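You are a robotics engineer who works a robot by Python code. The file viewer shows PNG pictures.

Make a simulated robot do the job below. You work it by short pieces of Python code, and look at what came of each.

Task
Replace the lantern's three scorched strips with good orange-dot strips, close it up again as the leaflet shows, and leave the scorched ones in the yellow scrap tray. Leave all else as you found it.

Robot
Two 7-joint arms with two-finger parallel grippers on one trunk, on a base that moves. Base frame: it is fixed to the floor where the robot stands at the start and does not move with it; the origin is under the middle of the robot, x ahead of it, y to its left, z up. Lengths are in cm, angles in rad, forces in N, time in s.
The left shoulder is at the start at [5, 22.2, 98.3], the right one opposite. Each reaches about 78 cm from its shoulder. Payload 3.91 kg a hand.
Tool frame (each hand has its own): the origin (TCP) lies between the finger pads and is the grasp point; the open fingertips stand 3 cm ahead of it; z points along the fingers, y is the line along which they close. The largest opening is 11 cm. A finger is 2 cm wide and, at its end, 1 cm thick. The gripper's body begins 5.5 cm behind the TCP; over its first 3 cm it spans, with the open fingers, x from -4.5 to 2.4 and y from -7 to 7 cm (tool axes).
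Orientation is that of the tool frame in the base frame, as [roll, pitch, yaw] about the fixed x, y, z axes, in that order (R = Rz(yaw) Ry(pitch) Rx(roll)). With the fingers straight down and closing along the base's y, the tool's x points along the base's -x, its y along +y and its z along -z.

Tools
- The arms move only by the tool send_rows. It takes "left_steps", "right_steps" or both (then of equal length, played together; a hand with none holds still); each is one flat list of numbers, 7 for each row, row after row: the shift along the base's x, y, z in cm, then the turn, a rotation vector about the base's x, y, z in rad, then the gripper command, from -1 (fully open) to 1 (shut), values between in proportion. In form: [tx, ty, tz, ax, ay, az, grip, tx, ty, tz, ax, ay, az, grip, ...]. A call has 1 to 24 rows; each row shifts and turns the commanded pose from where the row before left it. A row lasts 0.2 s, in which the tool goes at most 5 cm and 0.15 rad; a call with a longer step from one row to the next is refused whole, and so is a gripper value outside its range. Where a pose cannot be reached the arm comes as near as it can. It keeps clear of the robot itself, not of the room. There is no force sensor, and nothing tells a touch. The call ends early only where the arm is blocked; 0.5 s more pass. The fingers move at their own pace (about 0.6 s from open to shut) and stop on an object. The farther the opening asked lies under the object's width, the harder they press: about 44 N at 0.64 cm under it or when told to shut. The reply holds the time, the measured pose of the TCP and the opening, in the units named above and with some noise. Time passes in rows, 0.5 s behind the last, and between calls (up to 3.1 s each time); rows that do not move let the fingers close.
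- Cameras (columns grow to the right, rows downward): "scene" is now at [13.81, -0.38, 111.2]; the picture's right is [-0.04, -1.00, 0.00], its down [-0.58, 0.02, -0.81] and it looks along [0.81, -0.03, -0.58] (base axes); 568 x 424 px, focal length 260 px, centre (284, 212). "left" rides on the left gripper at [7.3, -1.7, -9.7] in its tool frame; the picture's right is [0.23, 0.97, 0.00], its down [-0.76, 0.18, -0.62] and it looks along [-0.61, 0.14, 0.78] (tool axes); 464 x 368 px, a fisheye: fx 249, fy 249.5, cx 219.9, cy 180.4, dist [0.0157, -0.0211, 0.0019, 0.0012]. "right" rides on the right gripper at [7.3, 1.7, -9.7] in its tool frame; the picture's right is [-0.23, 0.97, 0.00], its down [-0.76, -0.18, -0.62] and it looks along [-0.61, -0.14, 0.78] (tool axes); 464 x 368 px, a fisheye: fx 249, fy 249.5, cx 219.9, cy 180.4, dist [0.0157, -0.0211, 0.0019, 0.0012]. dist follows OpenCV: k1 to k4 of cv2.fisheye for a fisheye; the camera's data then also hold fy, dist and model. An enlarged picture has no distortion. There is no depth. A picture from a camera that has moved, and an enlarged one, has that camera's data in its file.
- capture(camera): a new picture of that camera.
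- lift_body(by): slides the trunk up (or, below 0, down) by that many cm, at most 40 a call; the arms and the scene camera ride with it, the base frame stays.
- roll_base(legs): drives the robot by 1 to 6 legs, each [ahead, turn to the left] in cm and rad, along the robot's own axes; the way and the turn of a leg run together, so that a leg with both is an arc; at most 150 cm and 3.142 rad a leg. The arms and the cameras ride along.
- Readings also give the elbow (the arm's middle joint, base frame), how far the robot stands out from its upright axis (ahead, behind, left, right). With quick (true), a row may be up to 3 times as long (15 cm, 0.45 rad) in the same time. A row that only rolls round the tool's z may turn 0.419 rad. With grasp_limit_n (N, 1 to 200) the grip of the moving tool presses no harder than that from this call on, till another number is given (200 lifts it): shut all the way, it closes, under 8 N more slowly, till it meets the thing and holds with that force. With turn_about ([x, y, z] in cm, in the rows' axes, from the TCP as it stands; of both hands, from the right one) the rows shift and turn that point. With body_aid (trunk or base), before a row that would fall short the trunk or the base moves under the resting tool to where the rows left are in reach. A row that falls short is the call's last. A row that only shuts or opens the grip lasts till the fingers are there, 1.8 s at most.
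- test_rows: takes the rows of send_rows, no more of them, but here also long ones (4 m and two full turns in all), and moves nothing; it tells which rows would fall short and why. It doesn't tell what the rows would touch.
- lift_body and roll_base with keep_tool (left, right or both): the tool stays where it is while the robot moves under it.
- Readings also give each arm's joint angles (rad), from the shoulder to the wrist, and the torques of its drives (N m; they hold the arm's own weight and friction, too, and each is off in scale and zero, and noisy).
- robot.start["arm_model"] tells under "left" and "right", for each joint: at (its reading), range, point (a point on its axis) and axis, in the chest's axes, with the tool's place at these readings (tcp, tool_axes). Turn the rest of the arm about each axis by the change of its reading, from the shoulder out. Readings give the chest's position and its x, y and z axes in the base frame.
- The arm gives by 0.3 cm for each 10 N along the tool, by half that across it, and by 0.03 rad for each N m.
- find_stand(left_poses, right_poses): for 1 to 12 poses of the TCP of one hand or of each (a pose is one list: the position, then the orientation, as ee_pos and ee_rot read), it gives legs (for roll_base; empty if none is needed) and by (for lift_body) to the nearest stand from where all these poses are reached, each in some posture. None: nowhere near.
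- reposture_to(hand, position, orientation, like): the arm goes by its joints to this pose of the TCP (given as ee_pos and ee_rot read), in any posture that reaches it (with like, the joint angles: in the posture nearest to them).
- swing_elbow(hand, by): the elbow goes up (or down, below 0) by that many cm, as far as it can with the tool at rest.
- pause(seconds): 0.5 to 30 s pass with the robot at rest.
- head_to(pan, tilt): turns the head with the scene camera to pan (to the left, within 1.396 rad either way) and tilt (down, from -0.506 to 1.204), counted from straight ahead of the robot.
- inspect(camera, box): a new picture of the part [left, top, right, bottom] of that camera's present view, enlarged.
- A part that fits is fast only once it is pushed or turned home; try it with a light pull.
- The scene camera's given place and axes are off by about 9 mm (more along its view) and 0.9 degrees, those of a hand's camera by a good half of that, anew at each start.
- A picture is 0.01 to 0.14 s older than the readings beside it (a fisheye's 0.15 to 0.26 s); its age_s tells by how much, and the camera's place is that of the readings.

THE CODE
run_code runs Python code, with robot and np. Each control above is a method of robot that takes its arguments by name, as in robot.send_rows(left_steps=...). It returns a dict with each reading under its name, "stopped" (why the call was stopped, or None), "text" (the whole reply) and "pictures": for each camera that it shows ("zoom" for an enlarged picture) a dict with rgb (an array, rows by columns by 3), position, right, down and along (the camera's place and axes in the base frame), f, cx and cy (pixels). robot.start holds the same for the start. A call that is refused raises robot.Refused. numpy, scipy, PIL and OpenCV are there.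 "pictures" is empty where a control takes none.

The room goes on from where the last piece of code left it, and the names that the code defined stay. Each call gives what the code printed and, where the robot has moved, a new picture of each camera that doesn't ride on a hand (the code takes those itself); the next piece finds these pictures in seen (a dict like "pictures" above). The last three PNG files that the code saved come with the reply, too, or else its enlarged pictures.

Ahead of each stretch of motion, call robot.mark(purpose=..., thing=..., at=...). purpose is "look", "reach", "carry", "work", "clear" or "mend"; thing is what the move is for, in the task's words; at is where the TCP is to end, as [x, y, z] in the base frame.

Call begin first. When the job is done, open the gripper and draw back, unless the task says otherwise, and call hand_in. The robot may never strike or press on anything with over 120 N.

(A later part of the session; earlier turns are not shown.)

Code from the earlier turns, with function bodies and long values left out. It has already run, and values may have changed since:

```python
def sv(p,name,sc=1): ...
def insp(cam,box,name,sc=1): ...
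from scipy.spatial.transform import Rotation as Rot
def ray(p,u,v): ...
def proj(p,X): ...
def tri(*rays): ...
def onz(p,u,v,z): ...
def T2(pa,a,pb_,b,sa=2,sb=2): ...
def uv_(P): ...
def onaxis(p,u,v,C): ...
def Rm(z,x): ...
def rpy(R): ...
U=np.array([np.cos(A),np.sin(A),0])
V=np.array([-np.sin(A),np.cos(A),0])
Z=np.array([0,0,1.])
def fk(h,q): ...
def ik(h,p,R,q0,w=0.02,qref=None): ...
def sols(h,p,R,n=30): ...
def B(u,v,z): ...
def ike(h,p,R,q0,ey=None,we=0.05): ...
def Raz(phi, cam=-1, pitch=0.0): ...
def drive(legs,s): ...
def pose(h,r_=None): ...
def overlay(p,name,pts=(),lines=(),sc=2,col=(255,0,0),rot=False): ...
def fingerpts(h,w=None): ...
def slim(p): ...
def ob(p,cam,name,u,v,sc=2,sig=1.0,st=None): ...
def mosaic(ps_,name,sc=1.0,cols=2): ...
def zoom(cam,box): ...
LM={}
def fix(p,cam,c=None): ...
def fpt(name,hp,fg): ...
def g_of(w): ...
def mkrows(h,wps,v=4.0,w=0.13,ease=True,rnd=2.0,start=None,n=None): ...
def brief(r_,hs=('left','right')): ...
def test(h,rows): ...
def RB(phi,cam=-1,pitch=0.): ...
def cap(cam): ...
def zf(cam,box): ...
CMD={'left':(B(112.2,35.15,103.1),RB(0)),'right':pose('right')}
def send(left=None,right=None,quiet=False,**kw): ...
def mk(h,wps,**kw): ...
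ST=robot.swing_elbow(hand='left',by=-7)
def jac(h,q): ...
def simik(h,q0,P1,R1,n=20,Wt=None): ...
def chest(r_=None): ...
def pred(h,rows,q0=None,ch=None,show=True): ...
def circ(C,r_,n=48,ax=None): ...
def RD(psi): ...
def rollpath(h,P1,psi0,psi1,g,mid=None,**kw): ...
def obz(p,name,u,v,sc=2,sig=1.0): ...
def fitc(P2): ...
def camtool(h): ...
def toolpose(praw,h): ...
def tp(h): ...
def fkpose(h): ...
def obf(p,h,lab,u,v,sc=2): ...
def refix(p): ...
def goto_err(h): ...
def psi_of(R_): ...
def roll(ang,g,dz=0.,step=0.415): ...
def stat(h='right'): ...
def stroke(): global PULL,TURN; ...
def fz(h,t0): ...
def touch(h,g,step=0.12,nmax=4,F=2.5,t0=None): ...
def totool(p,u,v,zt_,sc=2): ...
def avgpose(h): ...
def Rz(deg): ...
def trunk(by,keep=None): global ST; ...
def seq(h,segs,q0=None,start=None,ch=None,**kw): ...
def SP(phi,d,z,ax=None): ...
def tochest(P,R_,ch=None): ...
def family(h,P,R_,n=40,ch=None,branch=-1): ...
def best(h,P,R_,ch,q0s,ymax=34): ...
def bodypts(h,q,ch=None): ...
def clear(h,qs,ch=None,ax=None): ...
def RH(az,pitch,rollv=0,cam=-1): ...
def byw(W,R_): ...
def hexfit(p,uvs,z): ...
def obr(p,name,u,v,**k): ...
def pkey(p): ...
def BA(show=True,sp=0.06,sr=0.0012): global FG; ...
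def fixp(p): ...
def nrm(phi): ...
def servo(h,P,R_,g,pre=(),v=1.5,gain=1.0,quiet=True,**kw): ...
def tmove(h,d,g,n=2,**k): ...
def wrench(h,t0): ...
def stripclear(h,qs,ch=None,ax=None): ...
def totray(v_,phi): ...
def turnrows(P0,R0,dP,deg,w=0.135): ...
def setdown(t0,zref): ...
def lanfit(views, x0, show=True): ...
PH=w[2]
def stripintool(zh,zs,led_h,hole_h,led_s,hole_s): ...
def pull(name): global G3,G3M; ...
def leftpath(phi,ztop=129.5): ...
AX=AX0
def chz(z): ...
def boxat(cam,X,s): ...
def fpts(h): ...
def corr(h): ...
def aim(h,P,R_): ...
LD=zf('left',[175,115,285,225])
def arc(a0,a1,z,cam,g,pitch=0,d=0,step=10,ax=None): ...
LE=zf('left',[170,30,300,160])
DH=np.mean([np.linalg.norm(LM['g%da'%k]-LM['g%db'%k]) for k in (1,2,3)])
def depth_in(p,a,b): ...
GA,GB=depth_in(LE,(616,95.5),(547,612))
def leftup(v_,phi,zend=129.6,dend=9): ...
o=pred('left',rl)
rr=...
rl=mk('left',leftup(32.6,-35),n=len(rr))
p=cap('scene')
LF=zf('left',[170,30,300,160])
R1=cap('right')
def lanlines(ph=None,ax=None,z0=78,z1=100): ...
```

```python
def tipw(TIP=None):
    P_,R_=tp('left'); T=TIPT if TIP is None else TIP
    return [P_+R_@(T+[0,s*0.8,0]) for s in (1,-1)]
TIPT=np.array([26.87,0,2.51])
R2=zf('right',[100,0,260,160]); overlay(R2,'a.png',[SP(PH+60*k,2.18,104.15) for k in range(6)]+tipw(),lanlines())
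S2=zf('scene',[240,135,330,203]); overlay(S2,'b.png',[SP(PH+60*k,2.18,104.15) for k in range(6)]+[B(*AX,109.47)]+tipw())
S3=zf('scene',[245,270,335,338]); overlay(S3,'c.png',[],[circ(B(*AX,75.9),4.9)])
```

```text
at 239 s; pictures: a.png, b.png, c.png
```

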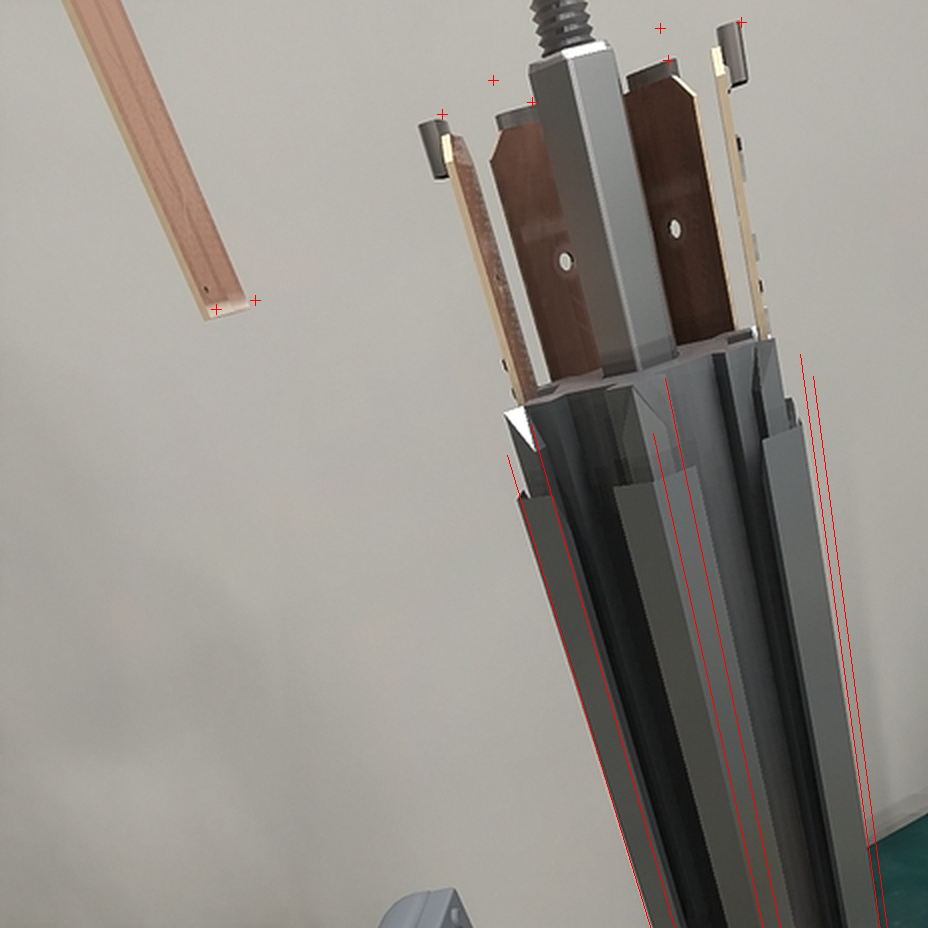

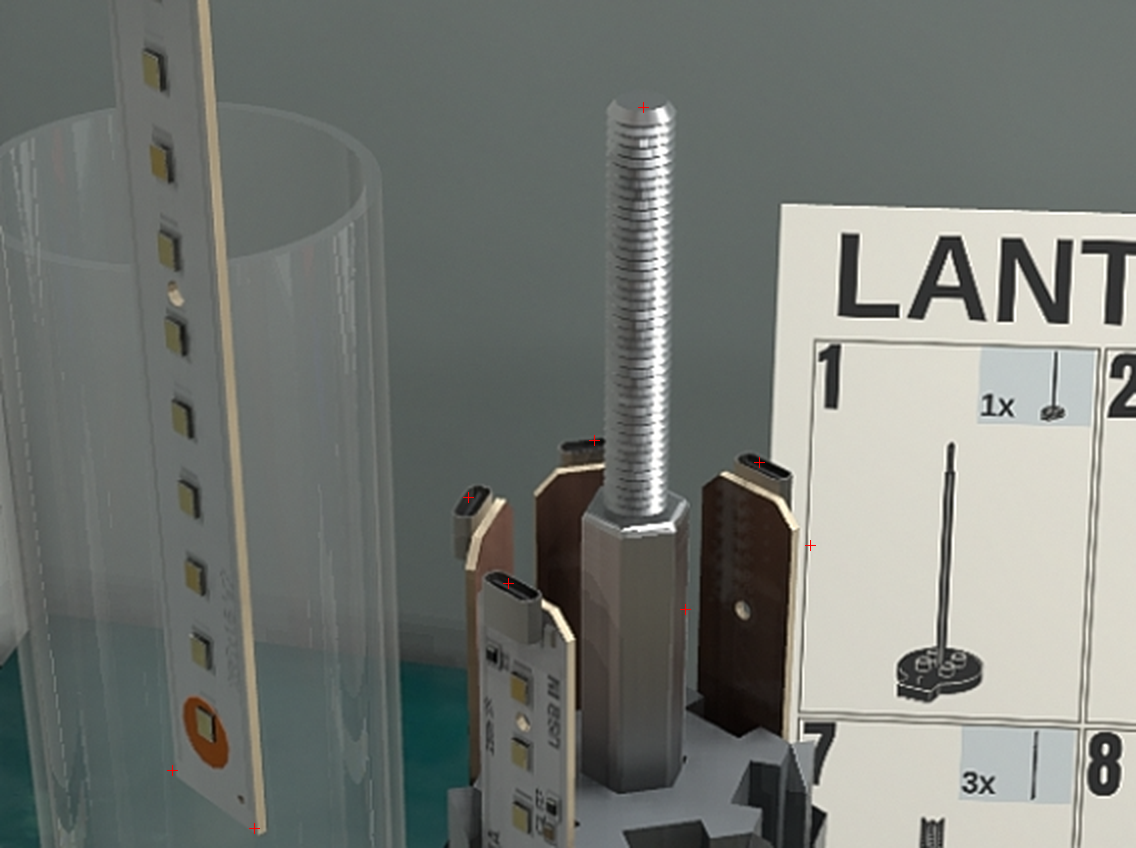

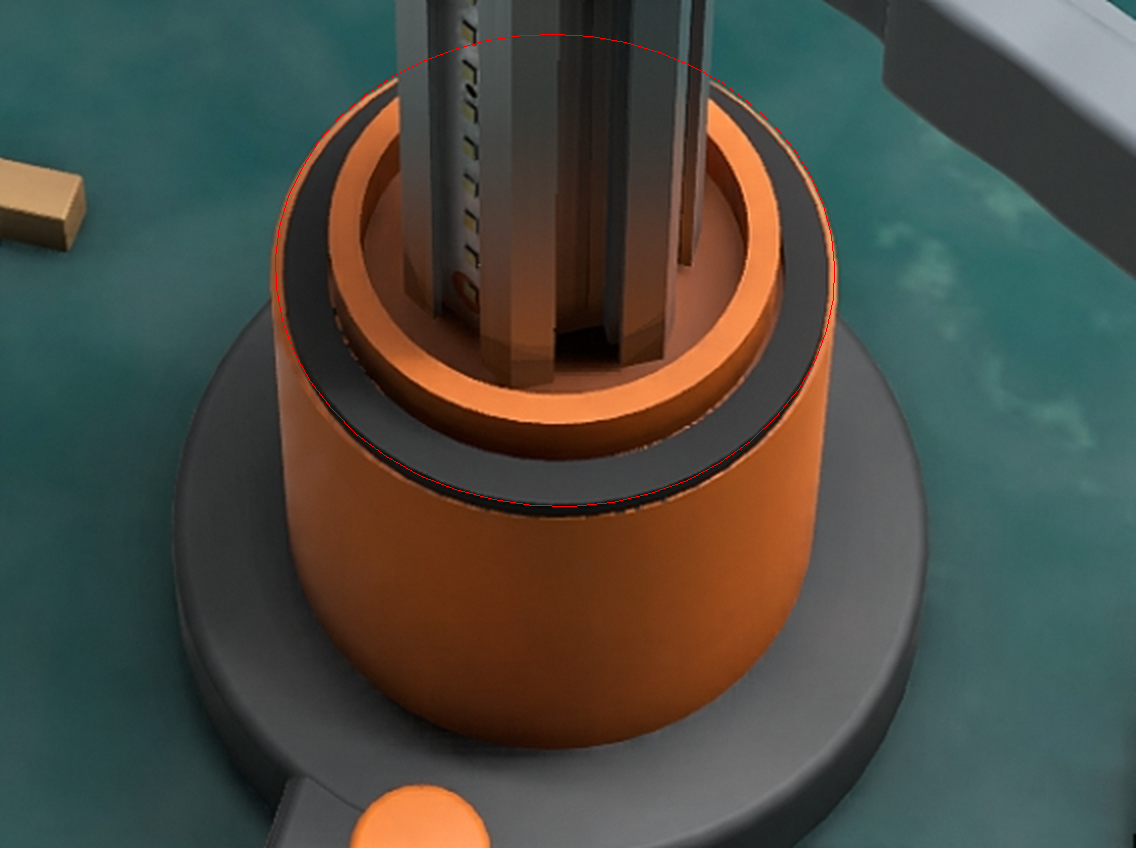

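```python
ZC=94
Pg,Rg=aim('right',SP(57.6,0,ZC),RH(57.6,0,0,1)); print(uv_(Pg))
Pg=0.5*Pg+0.5*(SP(57.6,0,ZC)+B(0,0.1,0.1)-B(0,0,0))
robot.mark(purpose='reach',thing='lantern core',at=list(Pg))
send(right=mk('right',[(Pg,Rg,g_of(7.0))],v=3))
t0=np.array(ST['right_joint torques'])
RC=cap('right'); overlay(RC,'a.png',[],lanlines())
S2=zf('scene',[235,135,365,300]); overlay(S2,'b.png',[B(*AX,109.47)]+fpts('right'))
```

```text
[88.463 19.717 94.064]
t 240.2 stopped None
 right uvz [88.56 19.49 93.99] z-axis [ 0.538  0.843 -0.002] x-axis [0.    0.003 1.   ] w 6.98 q [ 1.09  0.43 -1.55  1.72 -0.79 -0.33 -1.23] tq [ 8.18 -0.9   9.12  3.22 -0.16 -0.35 -0.12] elbow [ 69.3 -23.6  98.3]
  meas-cmd right [ 0.097 -0.169 -0.092] [-7.673 -7.064 -0.508]
at 240 s; pictures: scene, a.png, b.png
```

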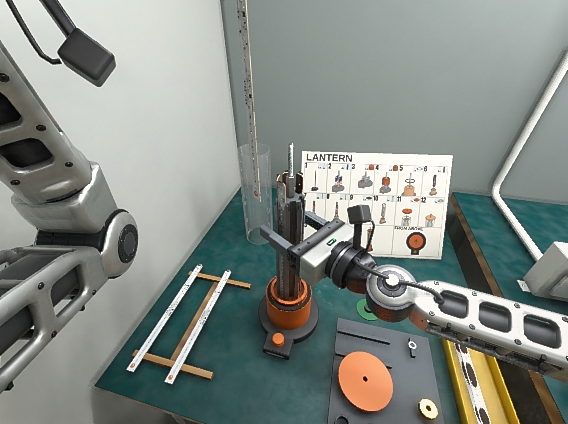

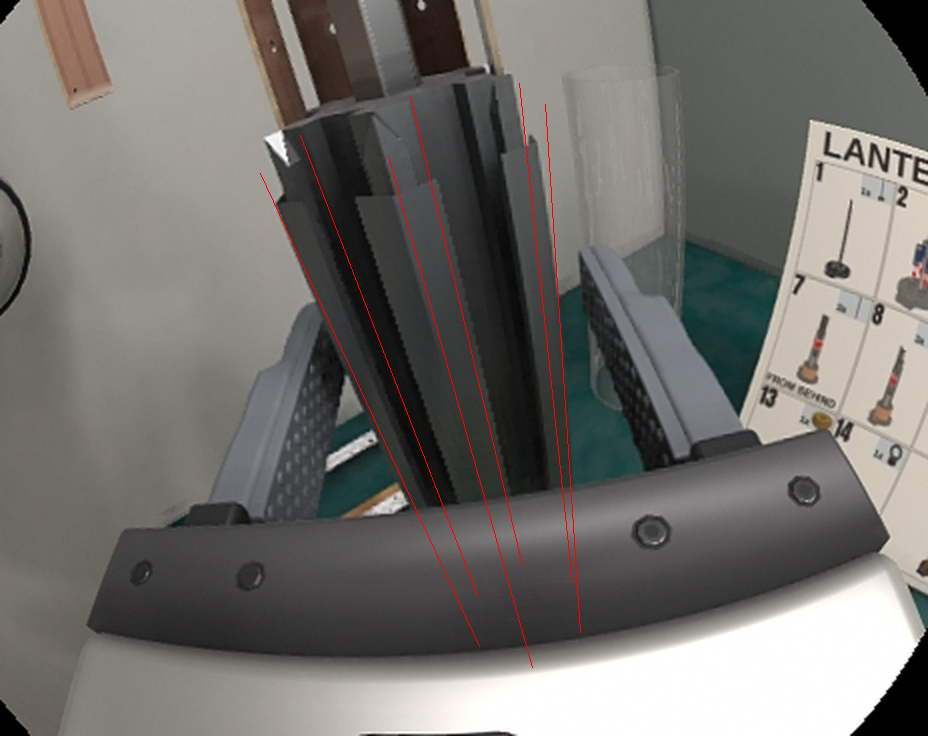

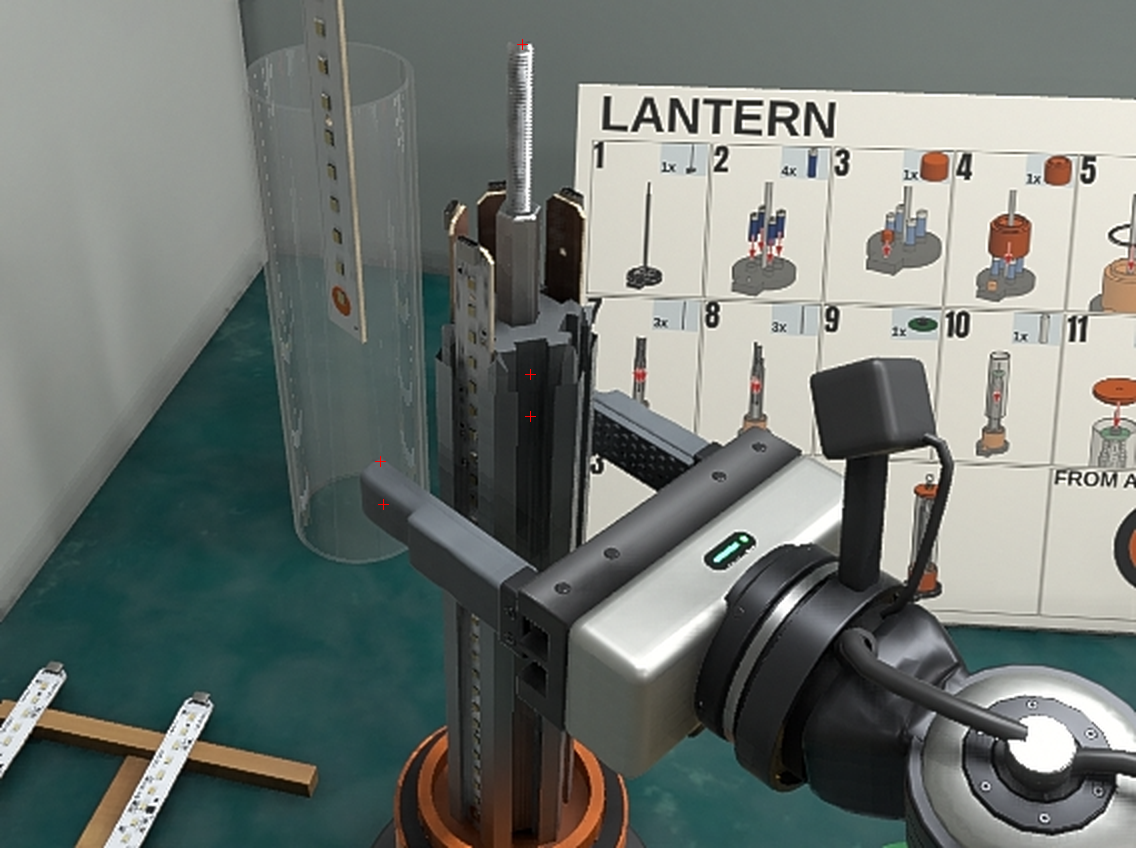

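```python
robot.mark(purpose='work',thing='turn the lantern on the bench',at=list(CMD['right'][0]))
send(right=[[0,0,0,0,0,0,1]],grasp_limit_n=200,quiet=True); print('w',ST['right_grip_width'],ST['right_joint torques'],'left w',ST['left_grip_width'])
t0=np.array(ST['right_joint torques'])
def turn(deg,rate=0.08,h='right',dP=(0,0,0)):
    n=max(2,int(np.ceil(abs(np.radians(deg))/rate))+1); s=np.ones(n); s[0]=.5; s[-1]=.5; s/=s.sum()
    return [[*(np.array(dP)*k),0,0,np.radians(deg)*k,1] for k in s]
# azimuth phi grows with a turn about +z ?
print(uv_(Rot.from_matrix(RH(40,0,0,1)@RH(50,0,0,1).T).as_rotvec()))
send(right=turn(-15))
print(np.array(ST['right_joint torques'])-t0)
p=cap('scene'); overlay(p,'s.png',[B(*AX,109.47)],[circ(B(*AX,75.9),4.9)])
RC=cap('right'); overlay(RC,'a.png')
```

```text
w 4.67 [7.6, -1.2, 9.24, 3.9, -0.17, -0.24, -0.14] left w 1.55
[ 0.     0.    -0.175]
t 242.5 stopped None
 right uvz [88.318 19.443 94.01 ] z-axis [ 0.711  0.703 -0.001] x-axis [0.001 0.    1.   ] w 4.68 q [ 1.12  0.37 -1.65  1.79 -0.62 -0.7  -1.36] tq [ 7.36 -1.29  8.63  2.85 -0.3  -1.23 -0.33] elbow [ 70.  -21.6  98.4]
  meas-cmd right [-0.146 -0.216 -0.072] [-6.948 -5.249 38.47 ]
[-0.24 -0.09 -0.61 -1.05 -0.13 -0.99 -0.19]
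at 242 s; pictures: scene, s.png, a.png
```

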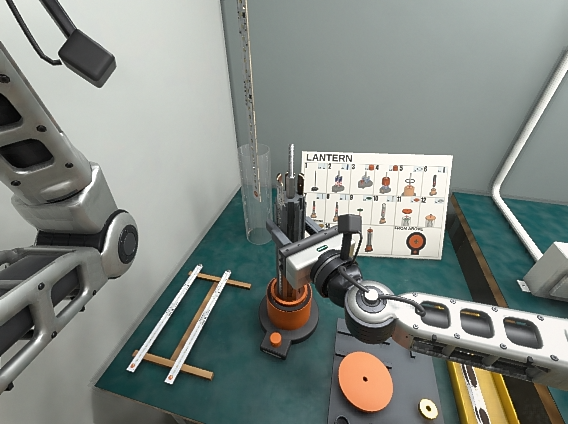

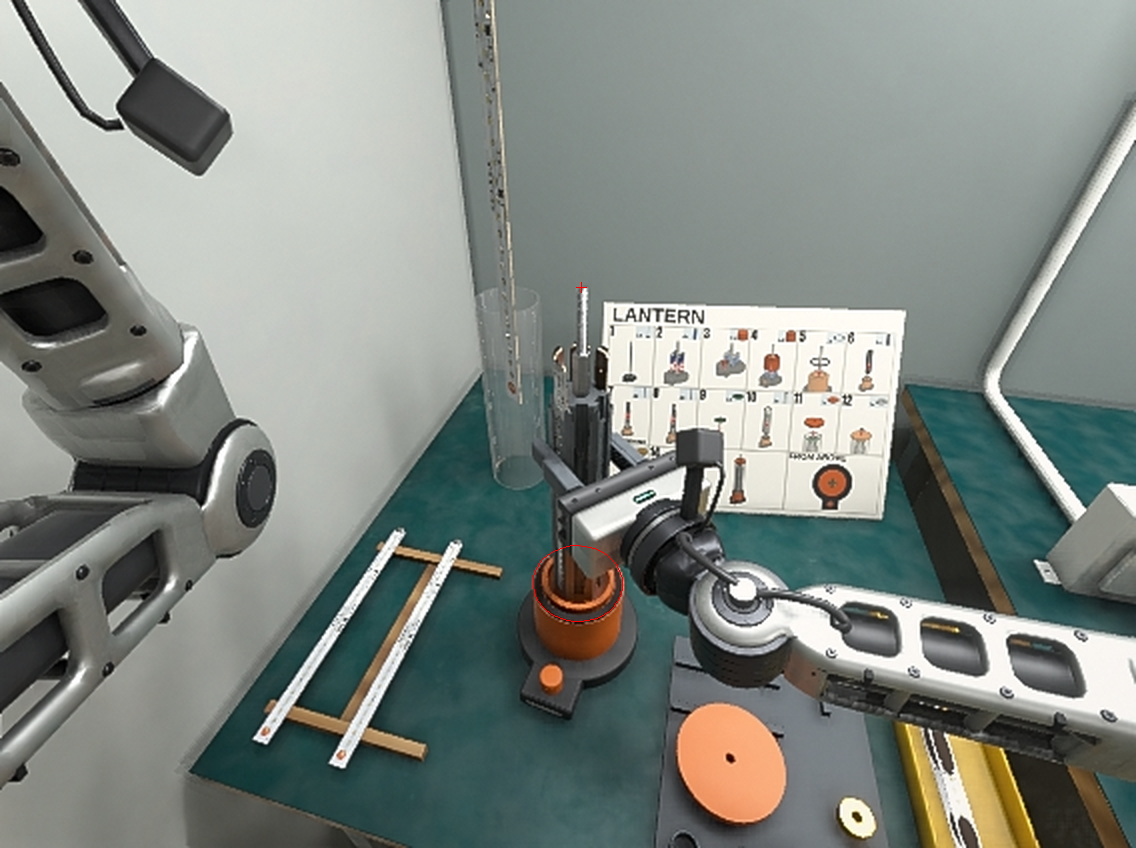

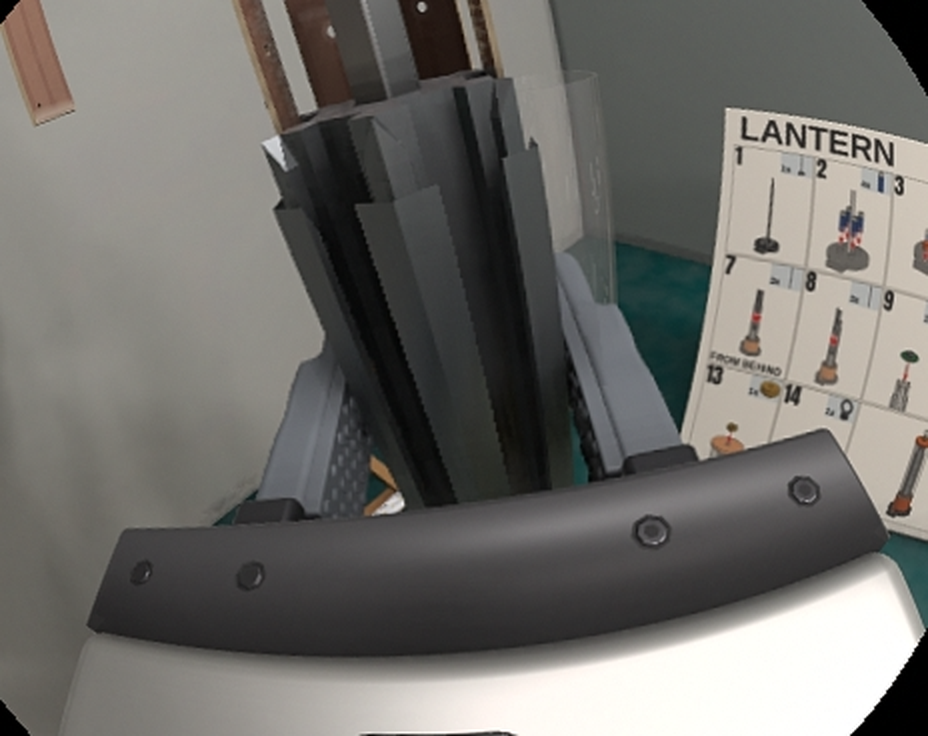

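```python
def tabfit(box=[245,315,320,372]):
    p=zf('scene',box); return p
S3=tabfit(); 
def tablines(D,ax=None):
    ax=AX if ax is None else ax
    c=B(*ax,0); n_=nrm(D); t_=nrm(D+90)
    return [[c+n_*a+t_*b+[0,0,68.0] for a,b in ((6.8,-2.3),(10.4,-2.3),(10.4,2.3),(6.8,2.3))],circ(c+n_*8.35+[0,0,70.2],0.95)]
overlay(S3,'b.png',[],tablines(-2.4)+tablines(-15))
S2=zf('scene',[265,160,325,205]); overlay(S2,'a.png',[SP(PH-12.9+60*k,2.18,104.15) for k in range(6)])
```

```text
at 242 s; pictures: b.png, a.png
```

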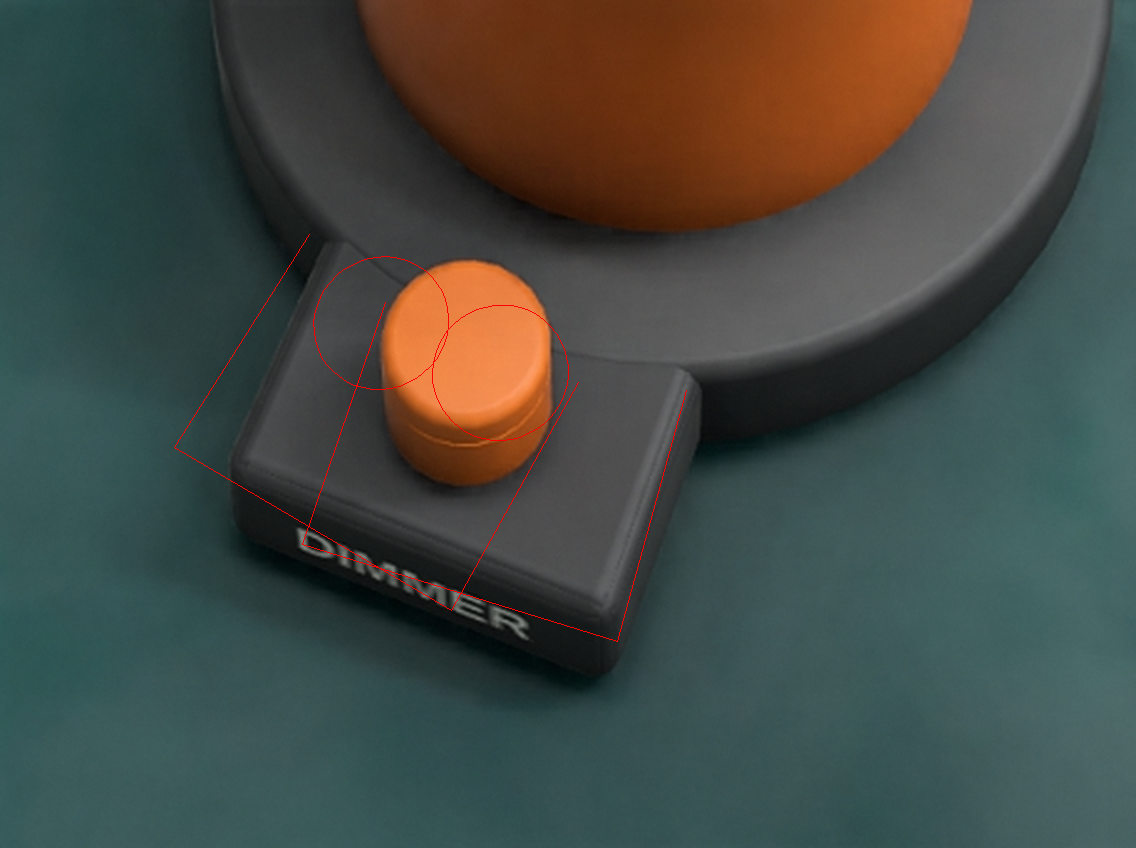

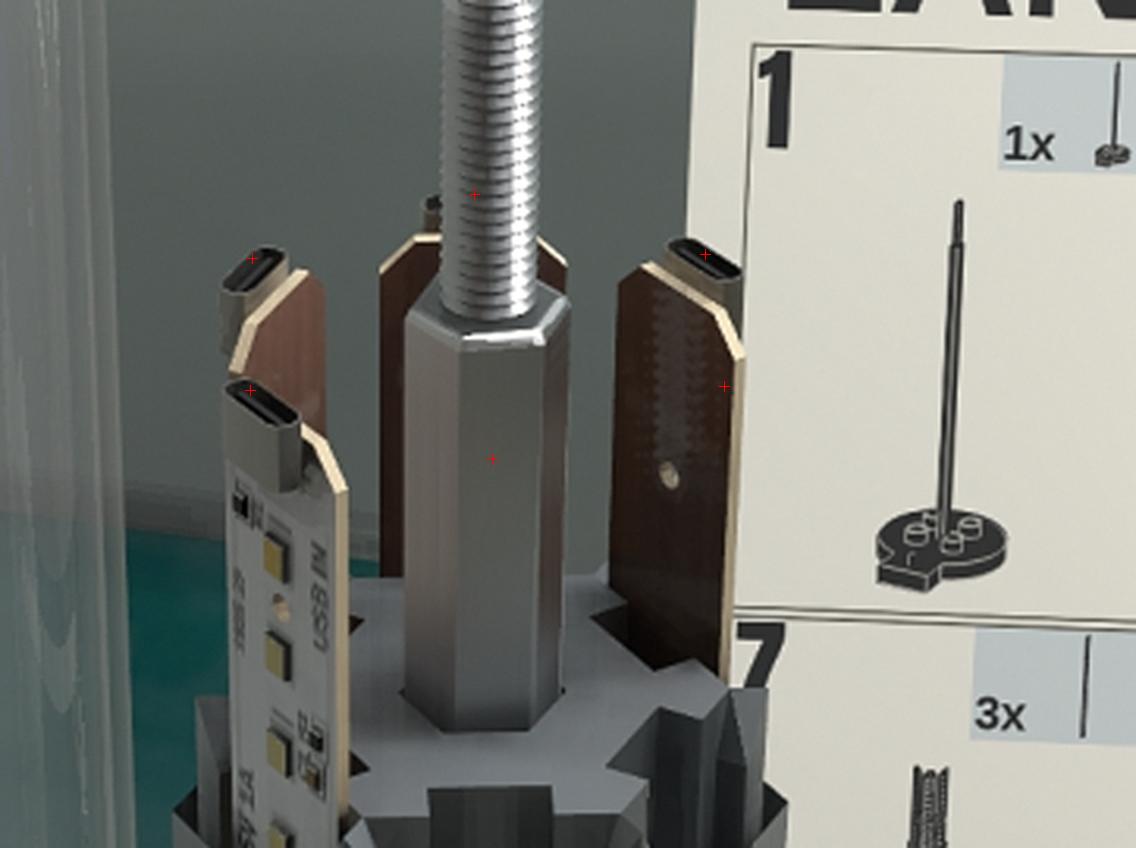

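```python
rr=turn(-51.5); o=pred('right',rr); 
send(right=rr)
print(np.array(ST['right_joint torques'])-t0)
p=cap('scene'); overlay(p,'s.png',[B(*AX,109.47)],[circ(B(*AX,75.9),4.9)])
RC=cap('right'); overlay(RC,'a.png')
```

```text
right rows 13: q end [ 0.95 -0.13 -1.55  1.47 -0.63 -1.71 -1.6 ] margin 0.27 (j2) maxdq 0.11 elbow v -21.5..-7.0 z>=94.2 end [68.4 -7.  94.2] wrist v<=21.8 err 0.00
t 246.0 stopped None
 right uvz [88.438 19.492 93.83 ] z-axis [ 0.992 -0.123 -0.002] x-axis [ 0.002 -0.     1.   ] w 5.21 q [ 0.96 -0.14 -1.55  1.46 -0.62 -1.71 -1.6 ] tq [ 7.12 -3.03  7.72  2.63 -0.74 -1.   -0.09] elbow [68.5 -6.8 94.1]
  meas-cmd right [-0.025 -0.167 -0.252] [-8.434  3.208 34.133]
[-0.48 -1.83 -1.52 -1.27 -0.57 -0.76  0.05]
at 246 s; pictures: scene, s.png, a.png
```

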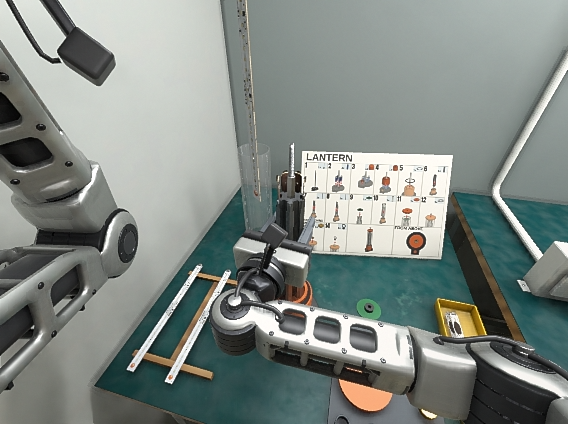

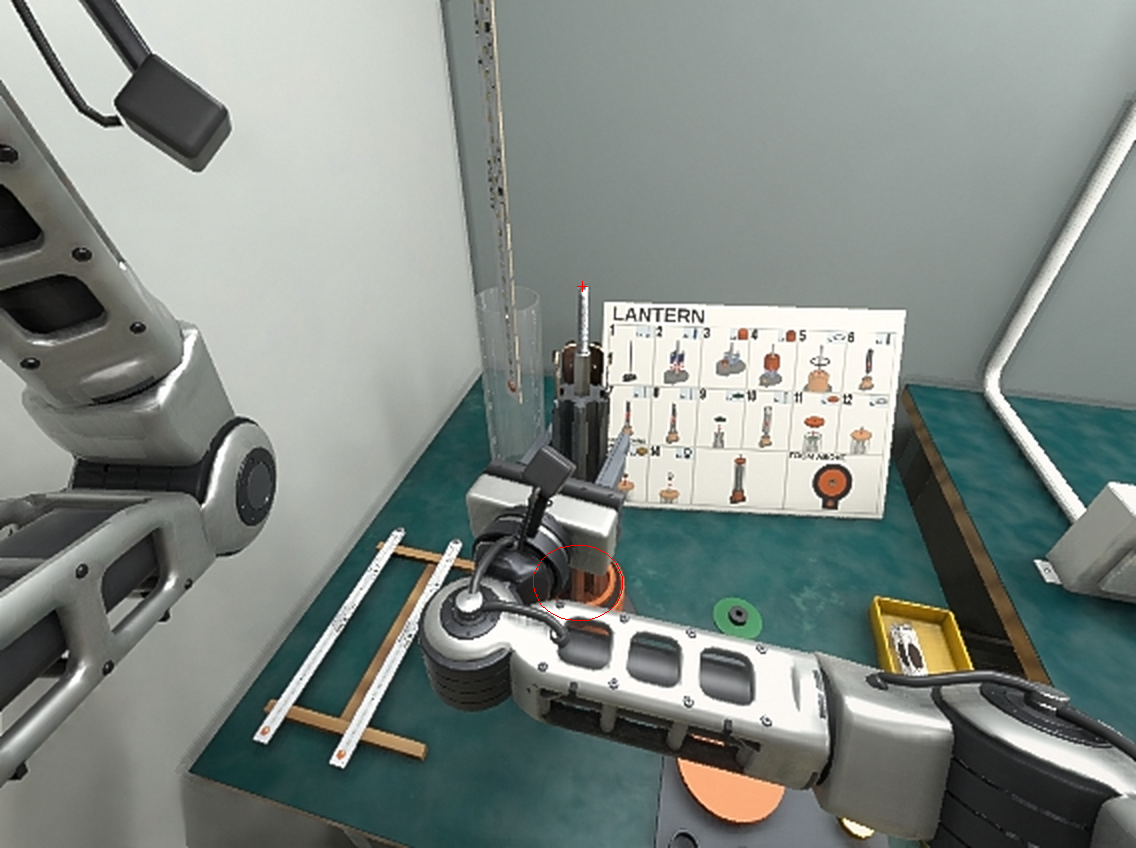

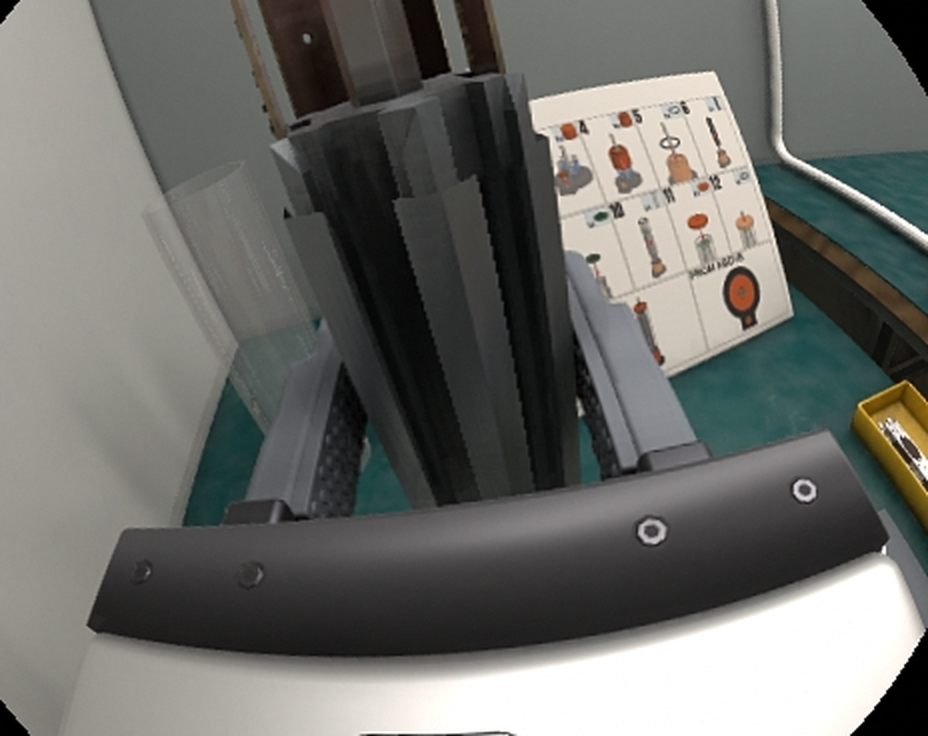

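```python
S2=zf('scene',[245,135,340,206]); overlay(S2,'a.png',[SP(-25+60*k,2.18,104.15) for k in range(6)]+[B(*AX,109.47)])
LF=cap('left'); overlay(LF,'b.png',rot=True)
S3=zf('scene',[230,255,350,345]); overlay(S3,'c.png',[],[circ(B(*AX,75.9),4.9)])
```

```text
at 246 s; pictures: a.png, b.png, c.png
```

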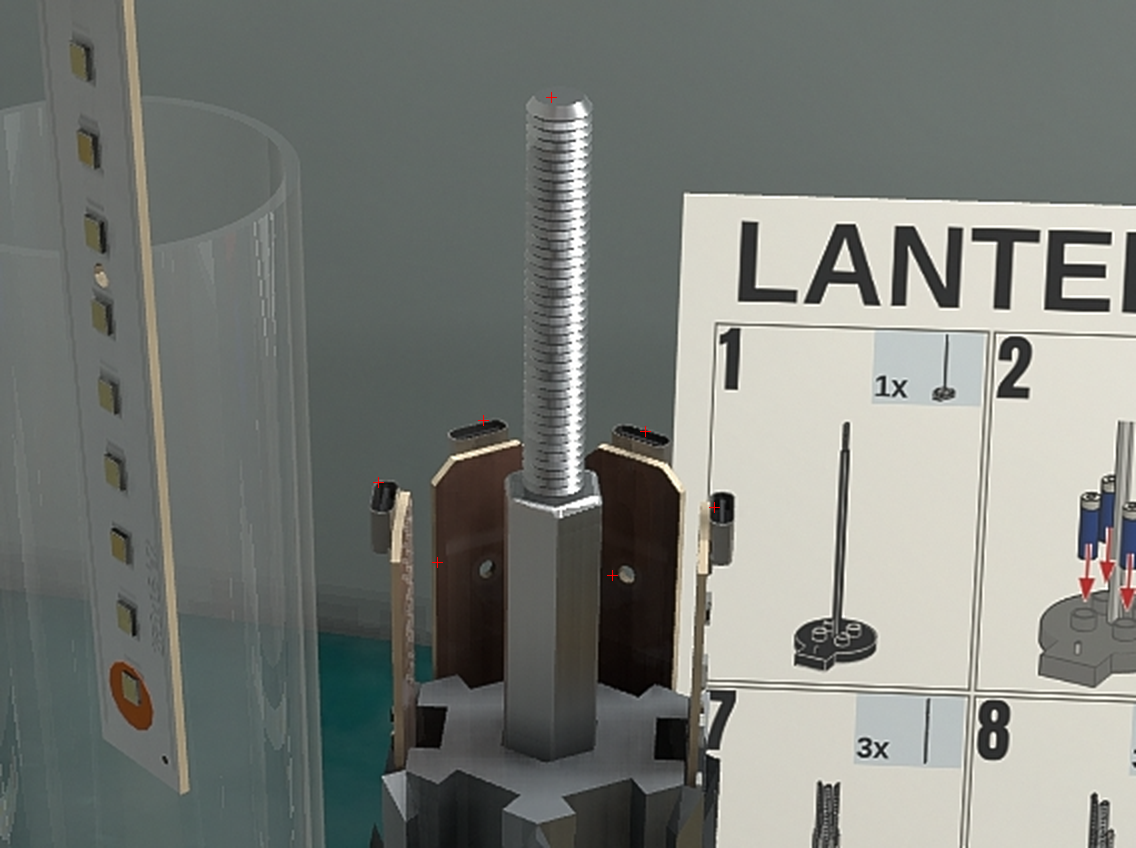

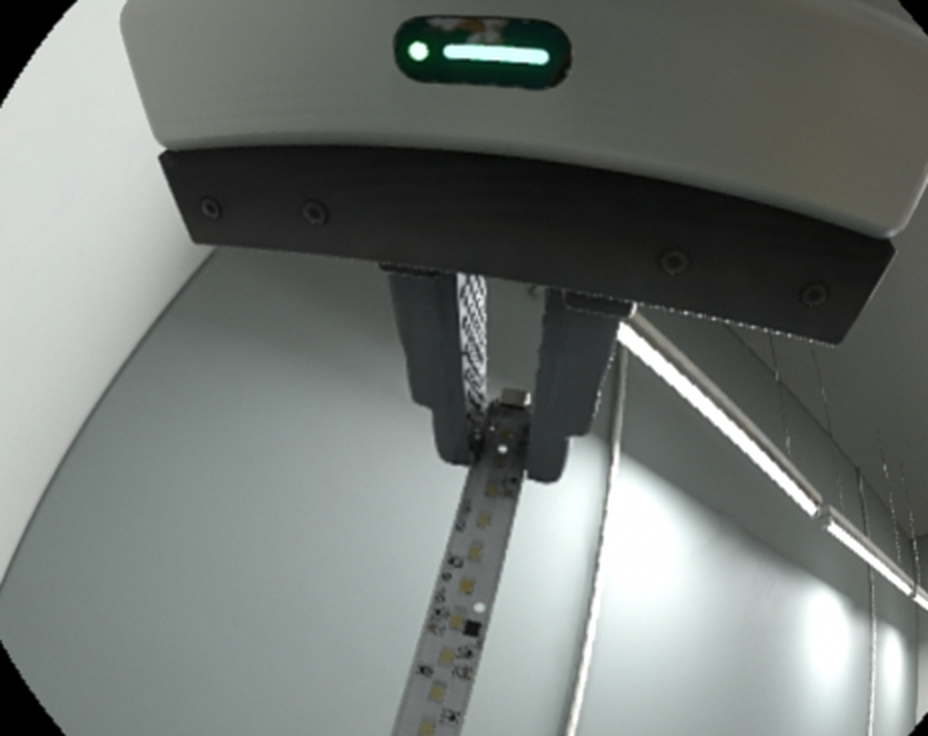

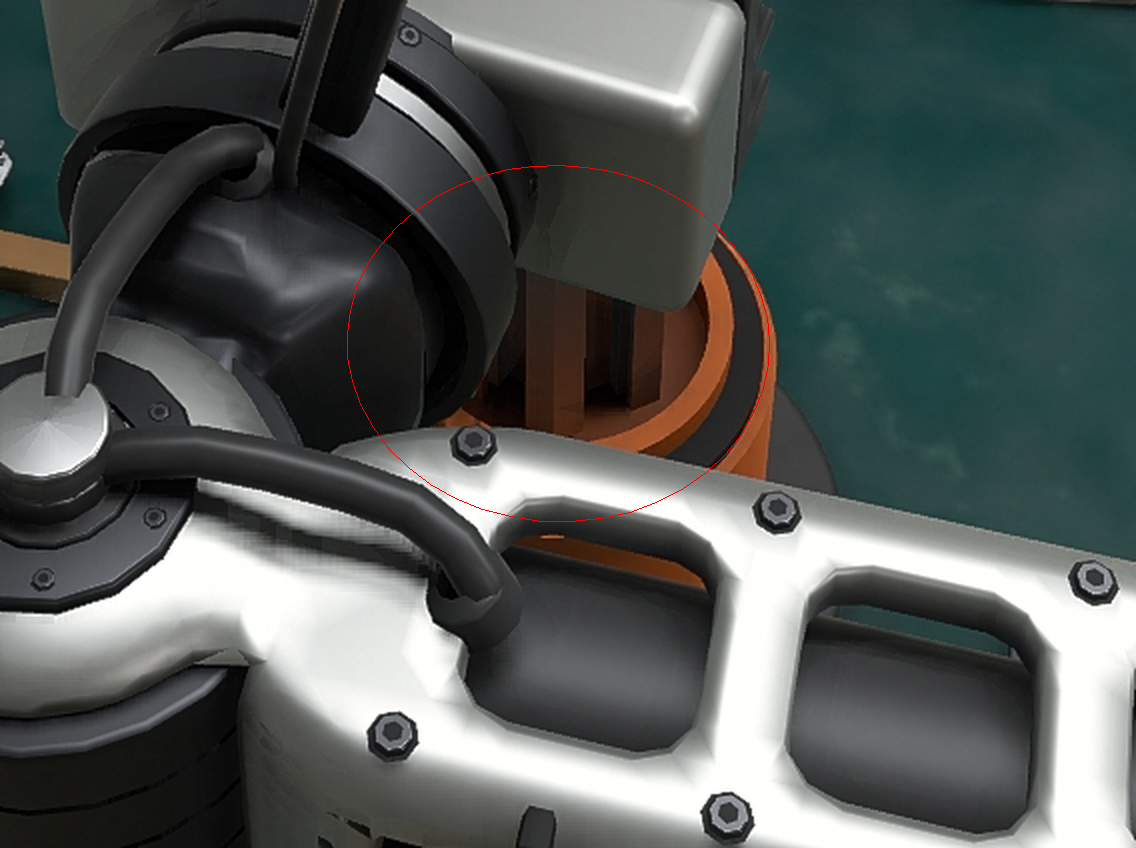

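```python
x=lanfit([(S2,{-1:(384,495),-2:(478,430),-3:(641,435),2:(723,506),'rod':(560,101)})],[*AX,-22])
for phi in (-20,-23,-27,-31):
    rl=mk('left',[(SP(phi,4.55,129),RB(phi),1),(SP(phi,4.55,102.4),None,1)],v=2); print(phi,end=' '); o=pred('left',rl); print('   q6',o['qs'][:,5].min(),'q4',o['qs'][:,3].max(),'q2',o['qs'][:,1].min())
print(test('left',mk('left',[(SP(-22,4.55,129),RB(-22),1),(SP(-22,4.55,102.4),None,1)],v=2)))
o=pred('right',turn(-10))
```

```text
axis [88.263 19.354] phi -19.95 dz 0.04 r 2.16 max res cm 0.018441154406053435
-20 left rows 17: q end [ 0.13  0.43 -0.38  2.44 -0.01 -0.83  0.45] margin 0.01 (j4) maxdq 0.19 elbow v 38.6..43.2 z>=84.2 end [49.9 43.2 84.2] wrist v<=34.3 err 0.00
   q6 -1.6881649622724668 q4 2.5021306416552327 q2 0.26205012799489646
-23 left rows 17: q end [ 0.1   0.4  -0.3   2.43  0.15 -0.8   0.3 ] margin 0.02 (j4) maxdq 0.16 elbow v 38.8..42.4 z>=83.7 end [49.2 42.4 83.7] wrist v<=34.5 err 0.00
   q6 -1.6651373652765822 q4 2.4913552702478854 q2 0.26482561138777494
-27 left rows 17: q end [ 0.08  0.36 -0.21  2.41  0.38 -0.78  0.11] margin 0.04 (j4) maxdq 0.12 elbow v 39.0..41.6 z>=83.3 end [48.7 41.6 83.3] wrist v<=34.7 err 0.00
   q6 -1.6592000654441919 q4 2.4698780089698573 q2 0.26640782798448037
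-31 left rows 17: q end [ 0.08  0.32 -0.13  2.38  0.59 -0.79 -0.08] margin 0.07 (j4) maxdq 0.09 elbow v 39.1..40.7 z>=83.0 end [48.7 40.7 83. ] wrist v<=35.0 err 0.00
   q6 -1.653326885994415 q4 2.4408219843537644 q2 0.2659046346477822
left hand would fall short: row 14, 15, 16, 17 (row 14: the arm would meet the other arm; short by 0.4 cm and 0.0 rad; the last pose is in reach with the trunk moved by -5.0 cm; with body_aid the robot looks for a place from which the rows are in reach)
right rows 4: q end [ 0.95 -0.25 -1.53  1.3  -0.64 -1.83 -1.59] margin 0.15 (j2) maxdq 0.06 elbow v -6.4..-3.6 z>=94.3 end [67.5 -3.6 94.6] wrist v<=25.1 err 0.00
at 246 s; pictures: scene
```

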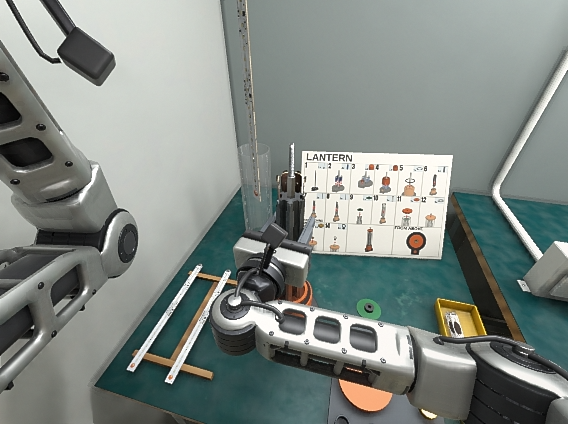

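```python
send(right=turn(-10,rate=0.05,dP=U*0.7+V*0.1+Z*0.35))
print(np.array(ST['right_joint torques'])-t0)
S2=zf('scene',[245,135,340,206]); overlay(S2,'a.png',[SP(-32+60*k,2.18,104.15,(89,19.45)) for k in range(6)]+[B(89,19.45,109.47)])
```

```text
t 247.5 stopped None
 right uvz [89.253 19.557 94.02 ] z-axis [ 0.949 -0.314 -0.002] x-axis [0.002 0.    1.   ] w 5.27 q [ 0.95 -0.28 -1.51  1.24 -0.64 -1.82 -1.58] tq [ 8.98 -4.67  8.12  3.97 -1.68 -1.1  -0.22] elbow [67.6 -3.3 94.9]
  meas-cmd right [ 0.09  -0.202 -0.412] [-8.3    4.79  12.666]
[ 1.38 -3.47 -1.12  0.07 -1.51 -0.86 -0.08]
at 247 s; pictures: scene, a.png
```

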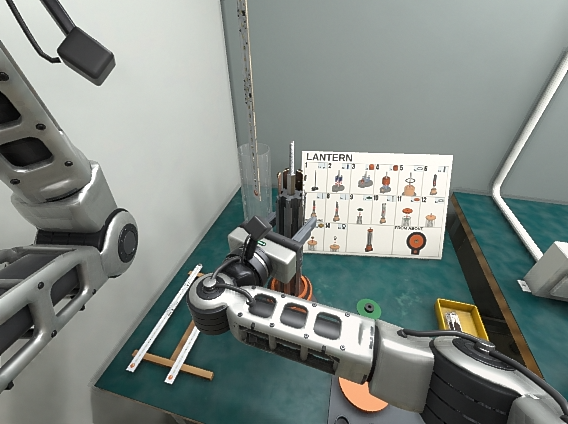

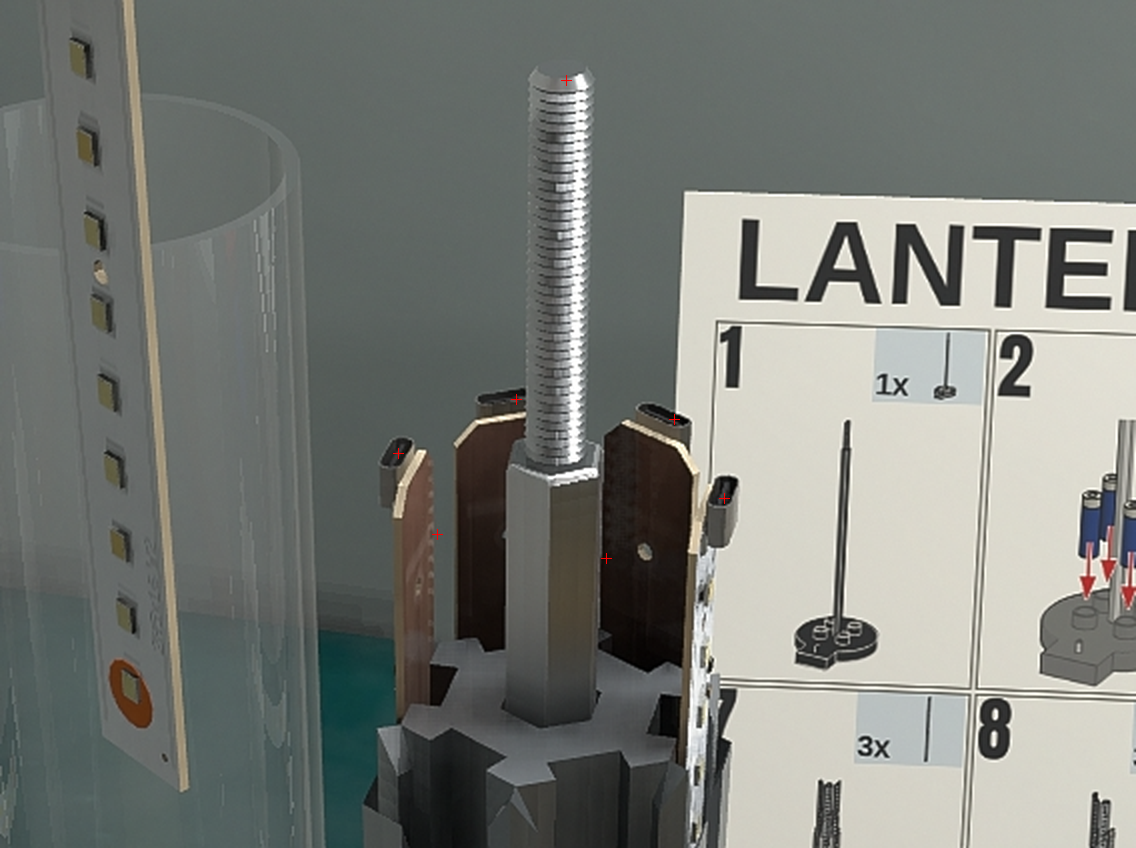

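```python
robot.mark(purpose='clear',thing='lantern core',at=list(SP(60,1,96,(88.8,19.45))))
r1=[[*(-U*0.15-Z*0.2),0,0,0.01,1],[*(-U*0.1-Z*0.1),0,0,0.005,g_of(5.1)],[0,0,0,0,0,0,g_of(6.0)],[0,0,0,0,0,0,g_of(7.0)],[0,0,0,0,0,0,g_of(8.0)]]
send(right=r1,quiet=True)
S2=zf('scene',[245,135,340,206]); overlay(S2,'a.png',[SP(-30+60*k,2.18,104.15,(88.7,19.45)) for k in range(6)]+[B(88.7,19.45,109.47)])
rr=mk('right',arc(-17,60,96,1,g_of(8.0),d=1.0,ax=(88.8,19.45)),w=0.14); o=pred('right',rr)
send(right=rr)
S2=zf('scene',[245,135,340,206]); overlay(S2,'b.png',[SP(-30+60*k,2.18,104.15,(88.7,19.45)) for k in range(6)]+[B(88.7,19.45,109.47)])
R2=zf('right',[60,0,290,230]); overlay(R2,'c.png',[SP(-30+60*k,2.18,104.15,(88.7,19.45)) for k in range(6)]+tipw())
```

```text
right rows 11: q end [ 1.1   0.48 -1.5   1.76 -0.72 -0.25 -1.29] margin 0.18 (j2) maxdq 0.24 elbow v -25.0..-4.6 z>=94.6 end [ 68.8 -25.   98.7] wrist v<=24.2 err 0.00
t 252.2 stopped None
 right uvz [88.332 18.068 96.   ] z-axis [ 0.499  0.867 -0.003] x-axis [-0.003  0.005  1.   ] w 7.98 q [ 1.1   0.48 -1.5   1.76 -0.71 -0.24 -1.3 ] tq [ 7.7  -0.73  9.15  3.11 -0.1  -0.25 -0.09] elbow [ 69.1 -25.   98.9]
  meas-cmd right [ 0.032 -0.516  0.   ] [-4.831 -3.204  1.21 ]
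at 252 s; pictures: scene, a.png, b.png, c.png
```

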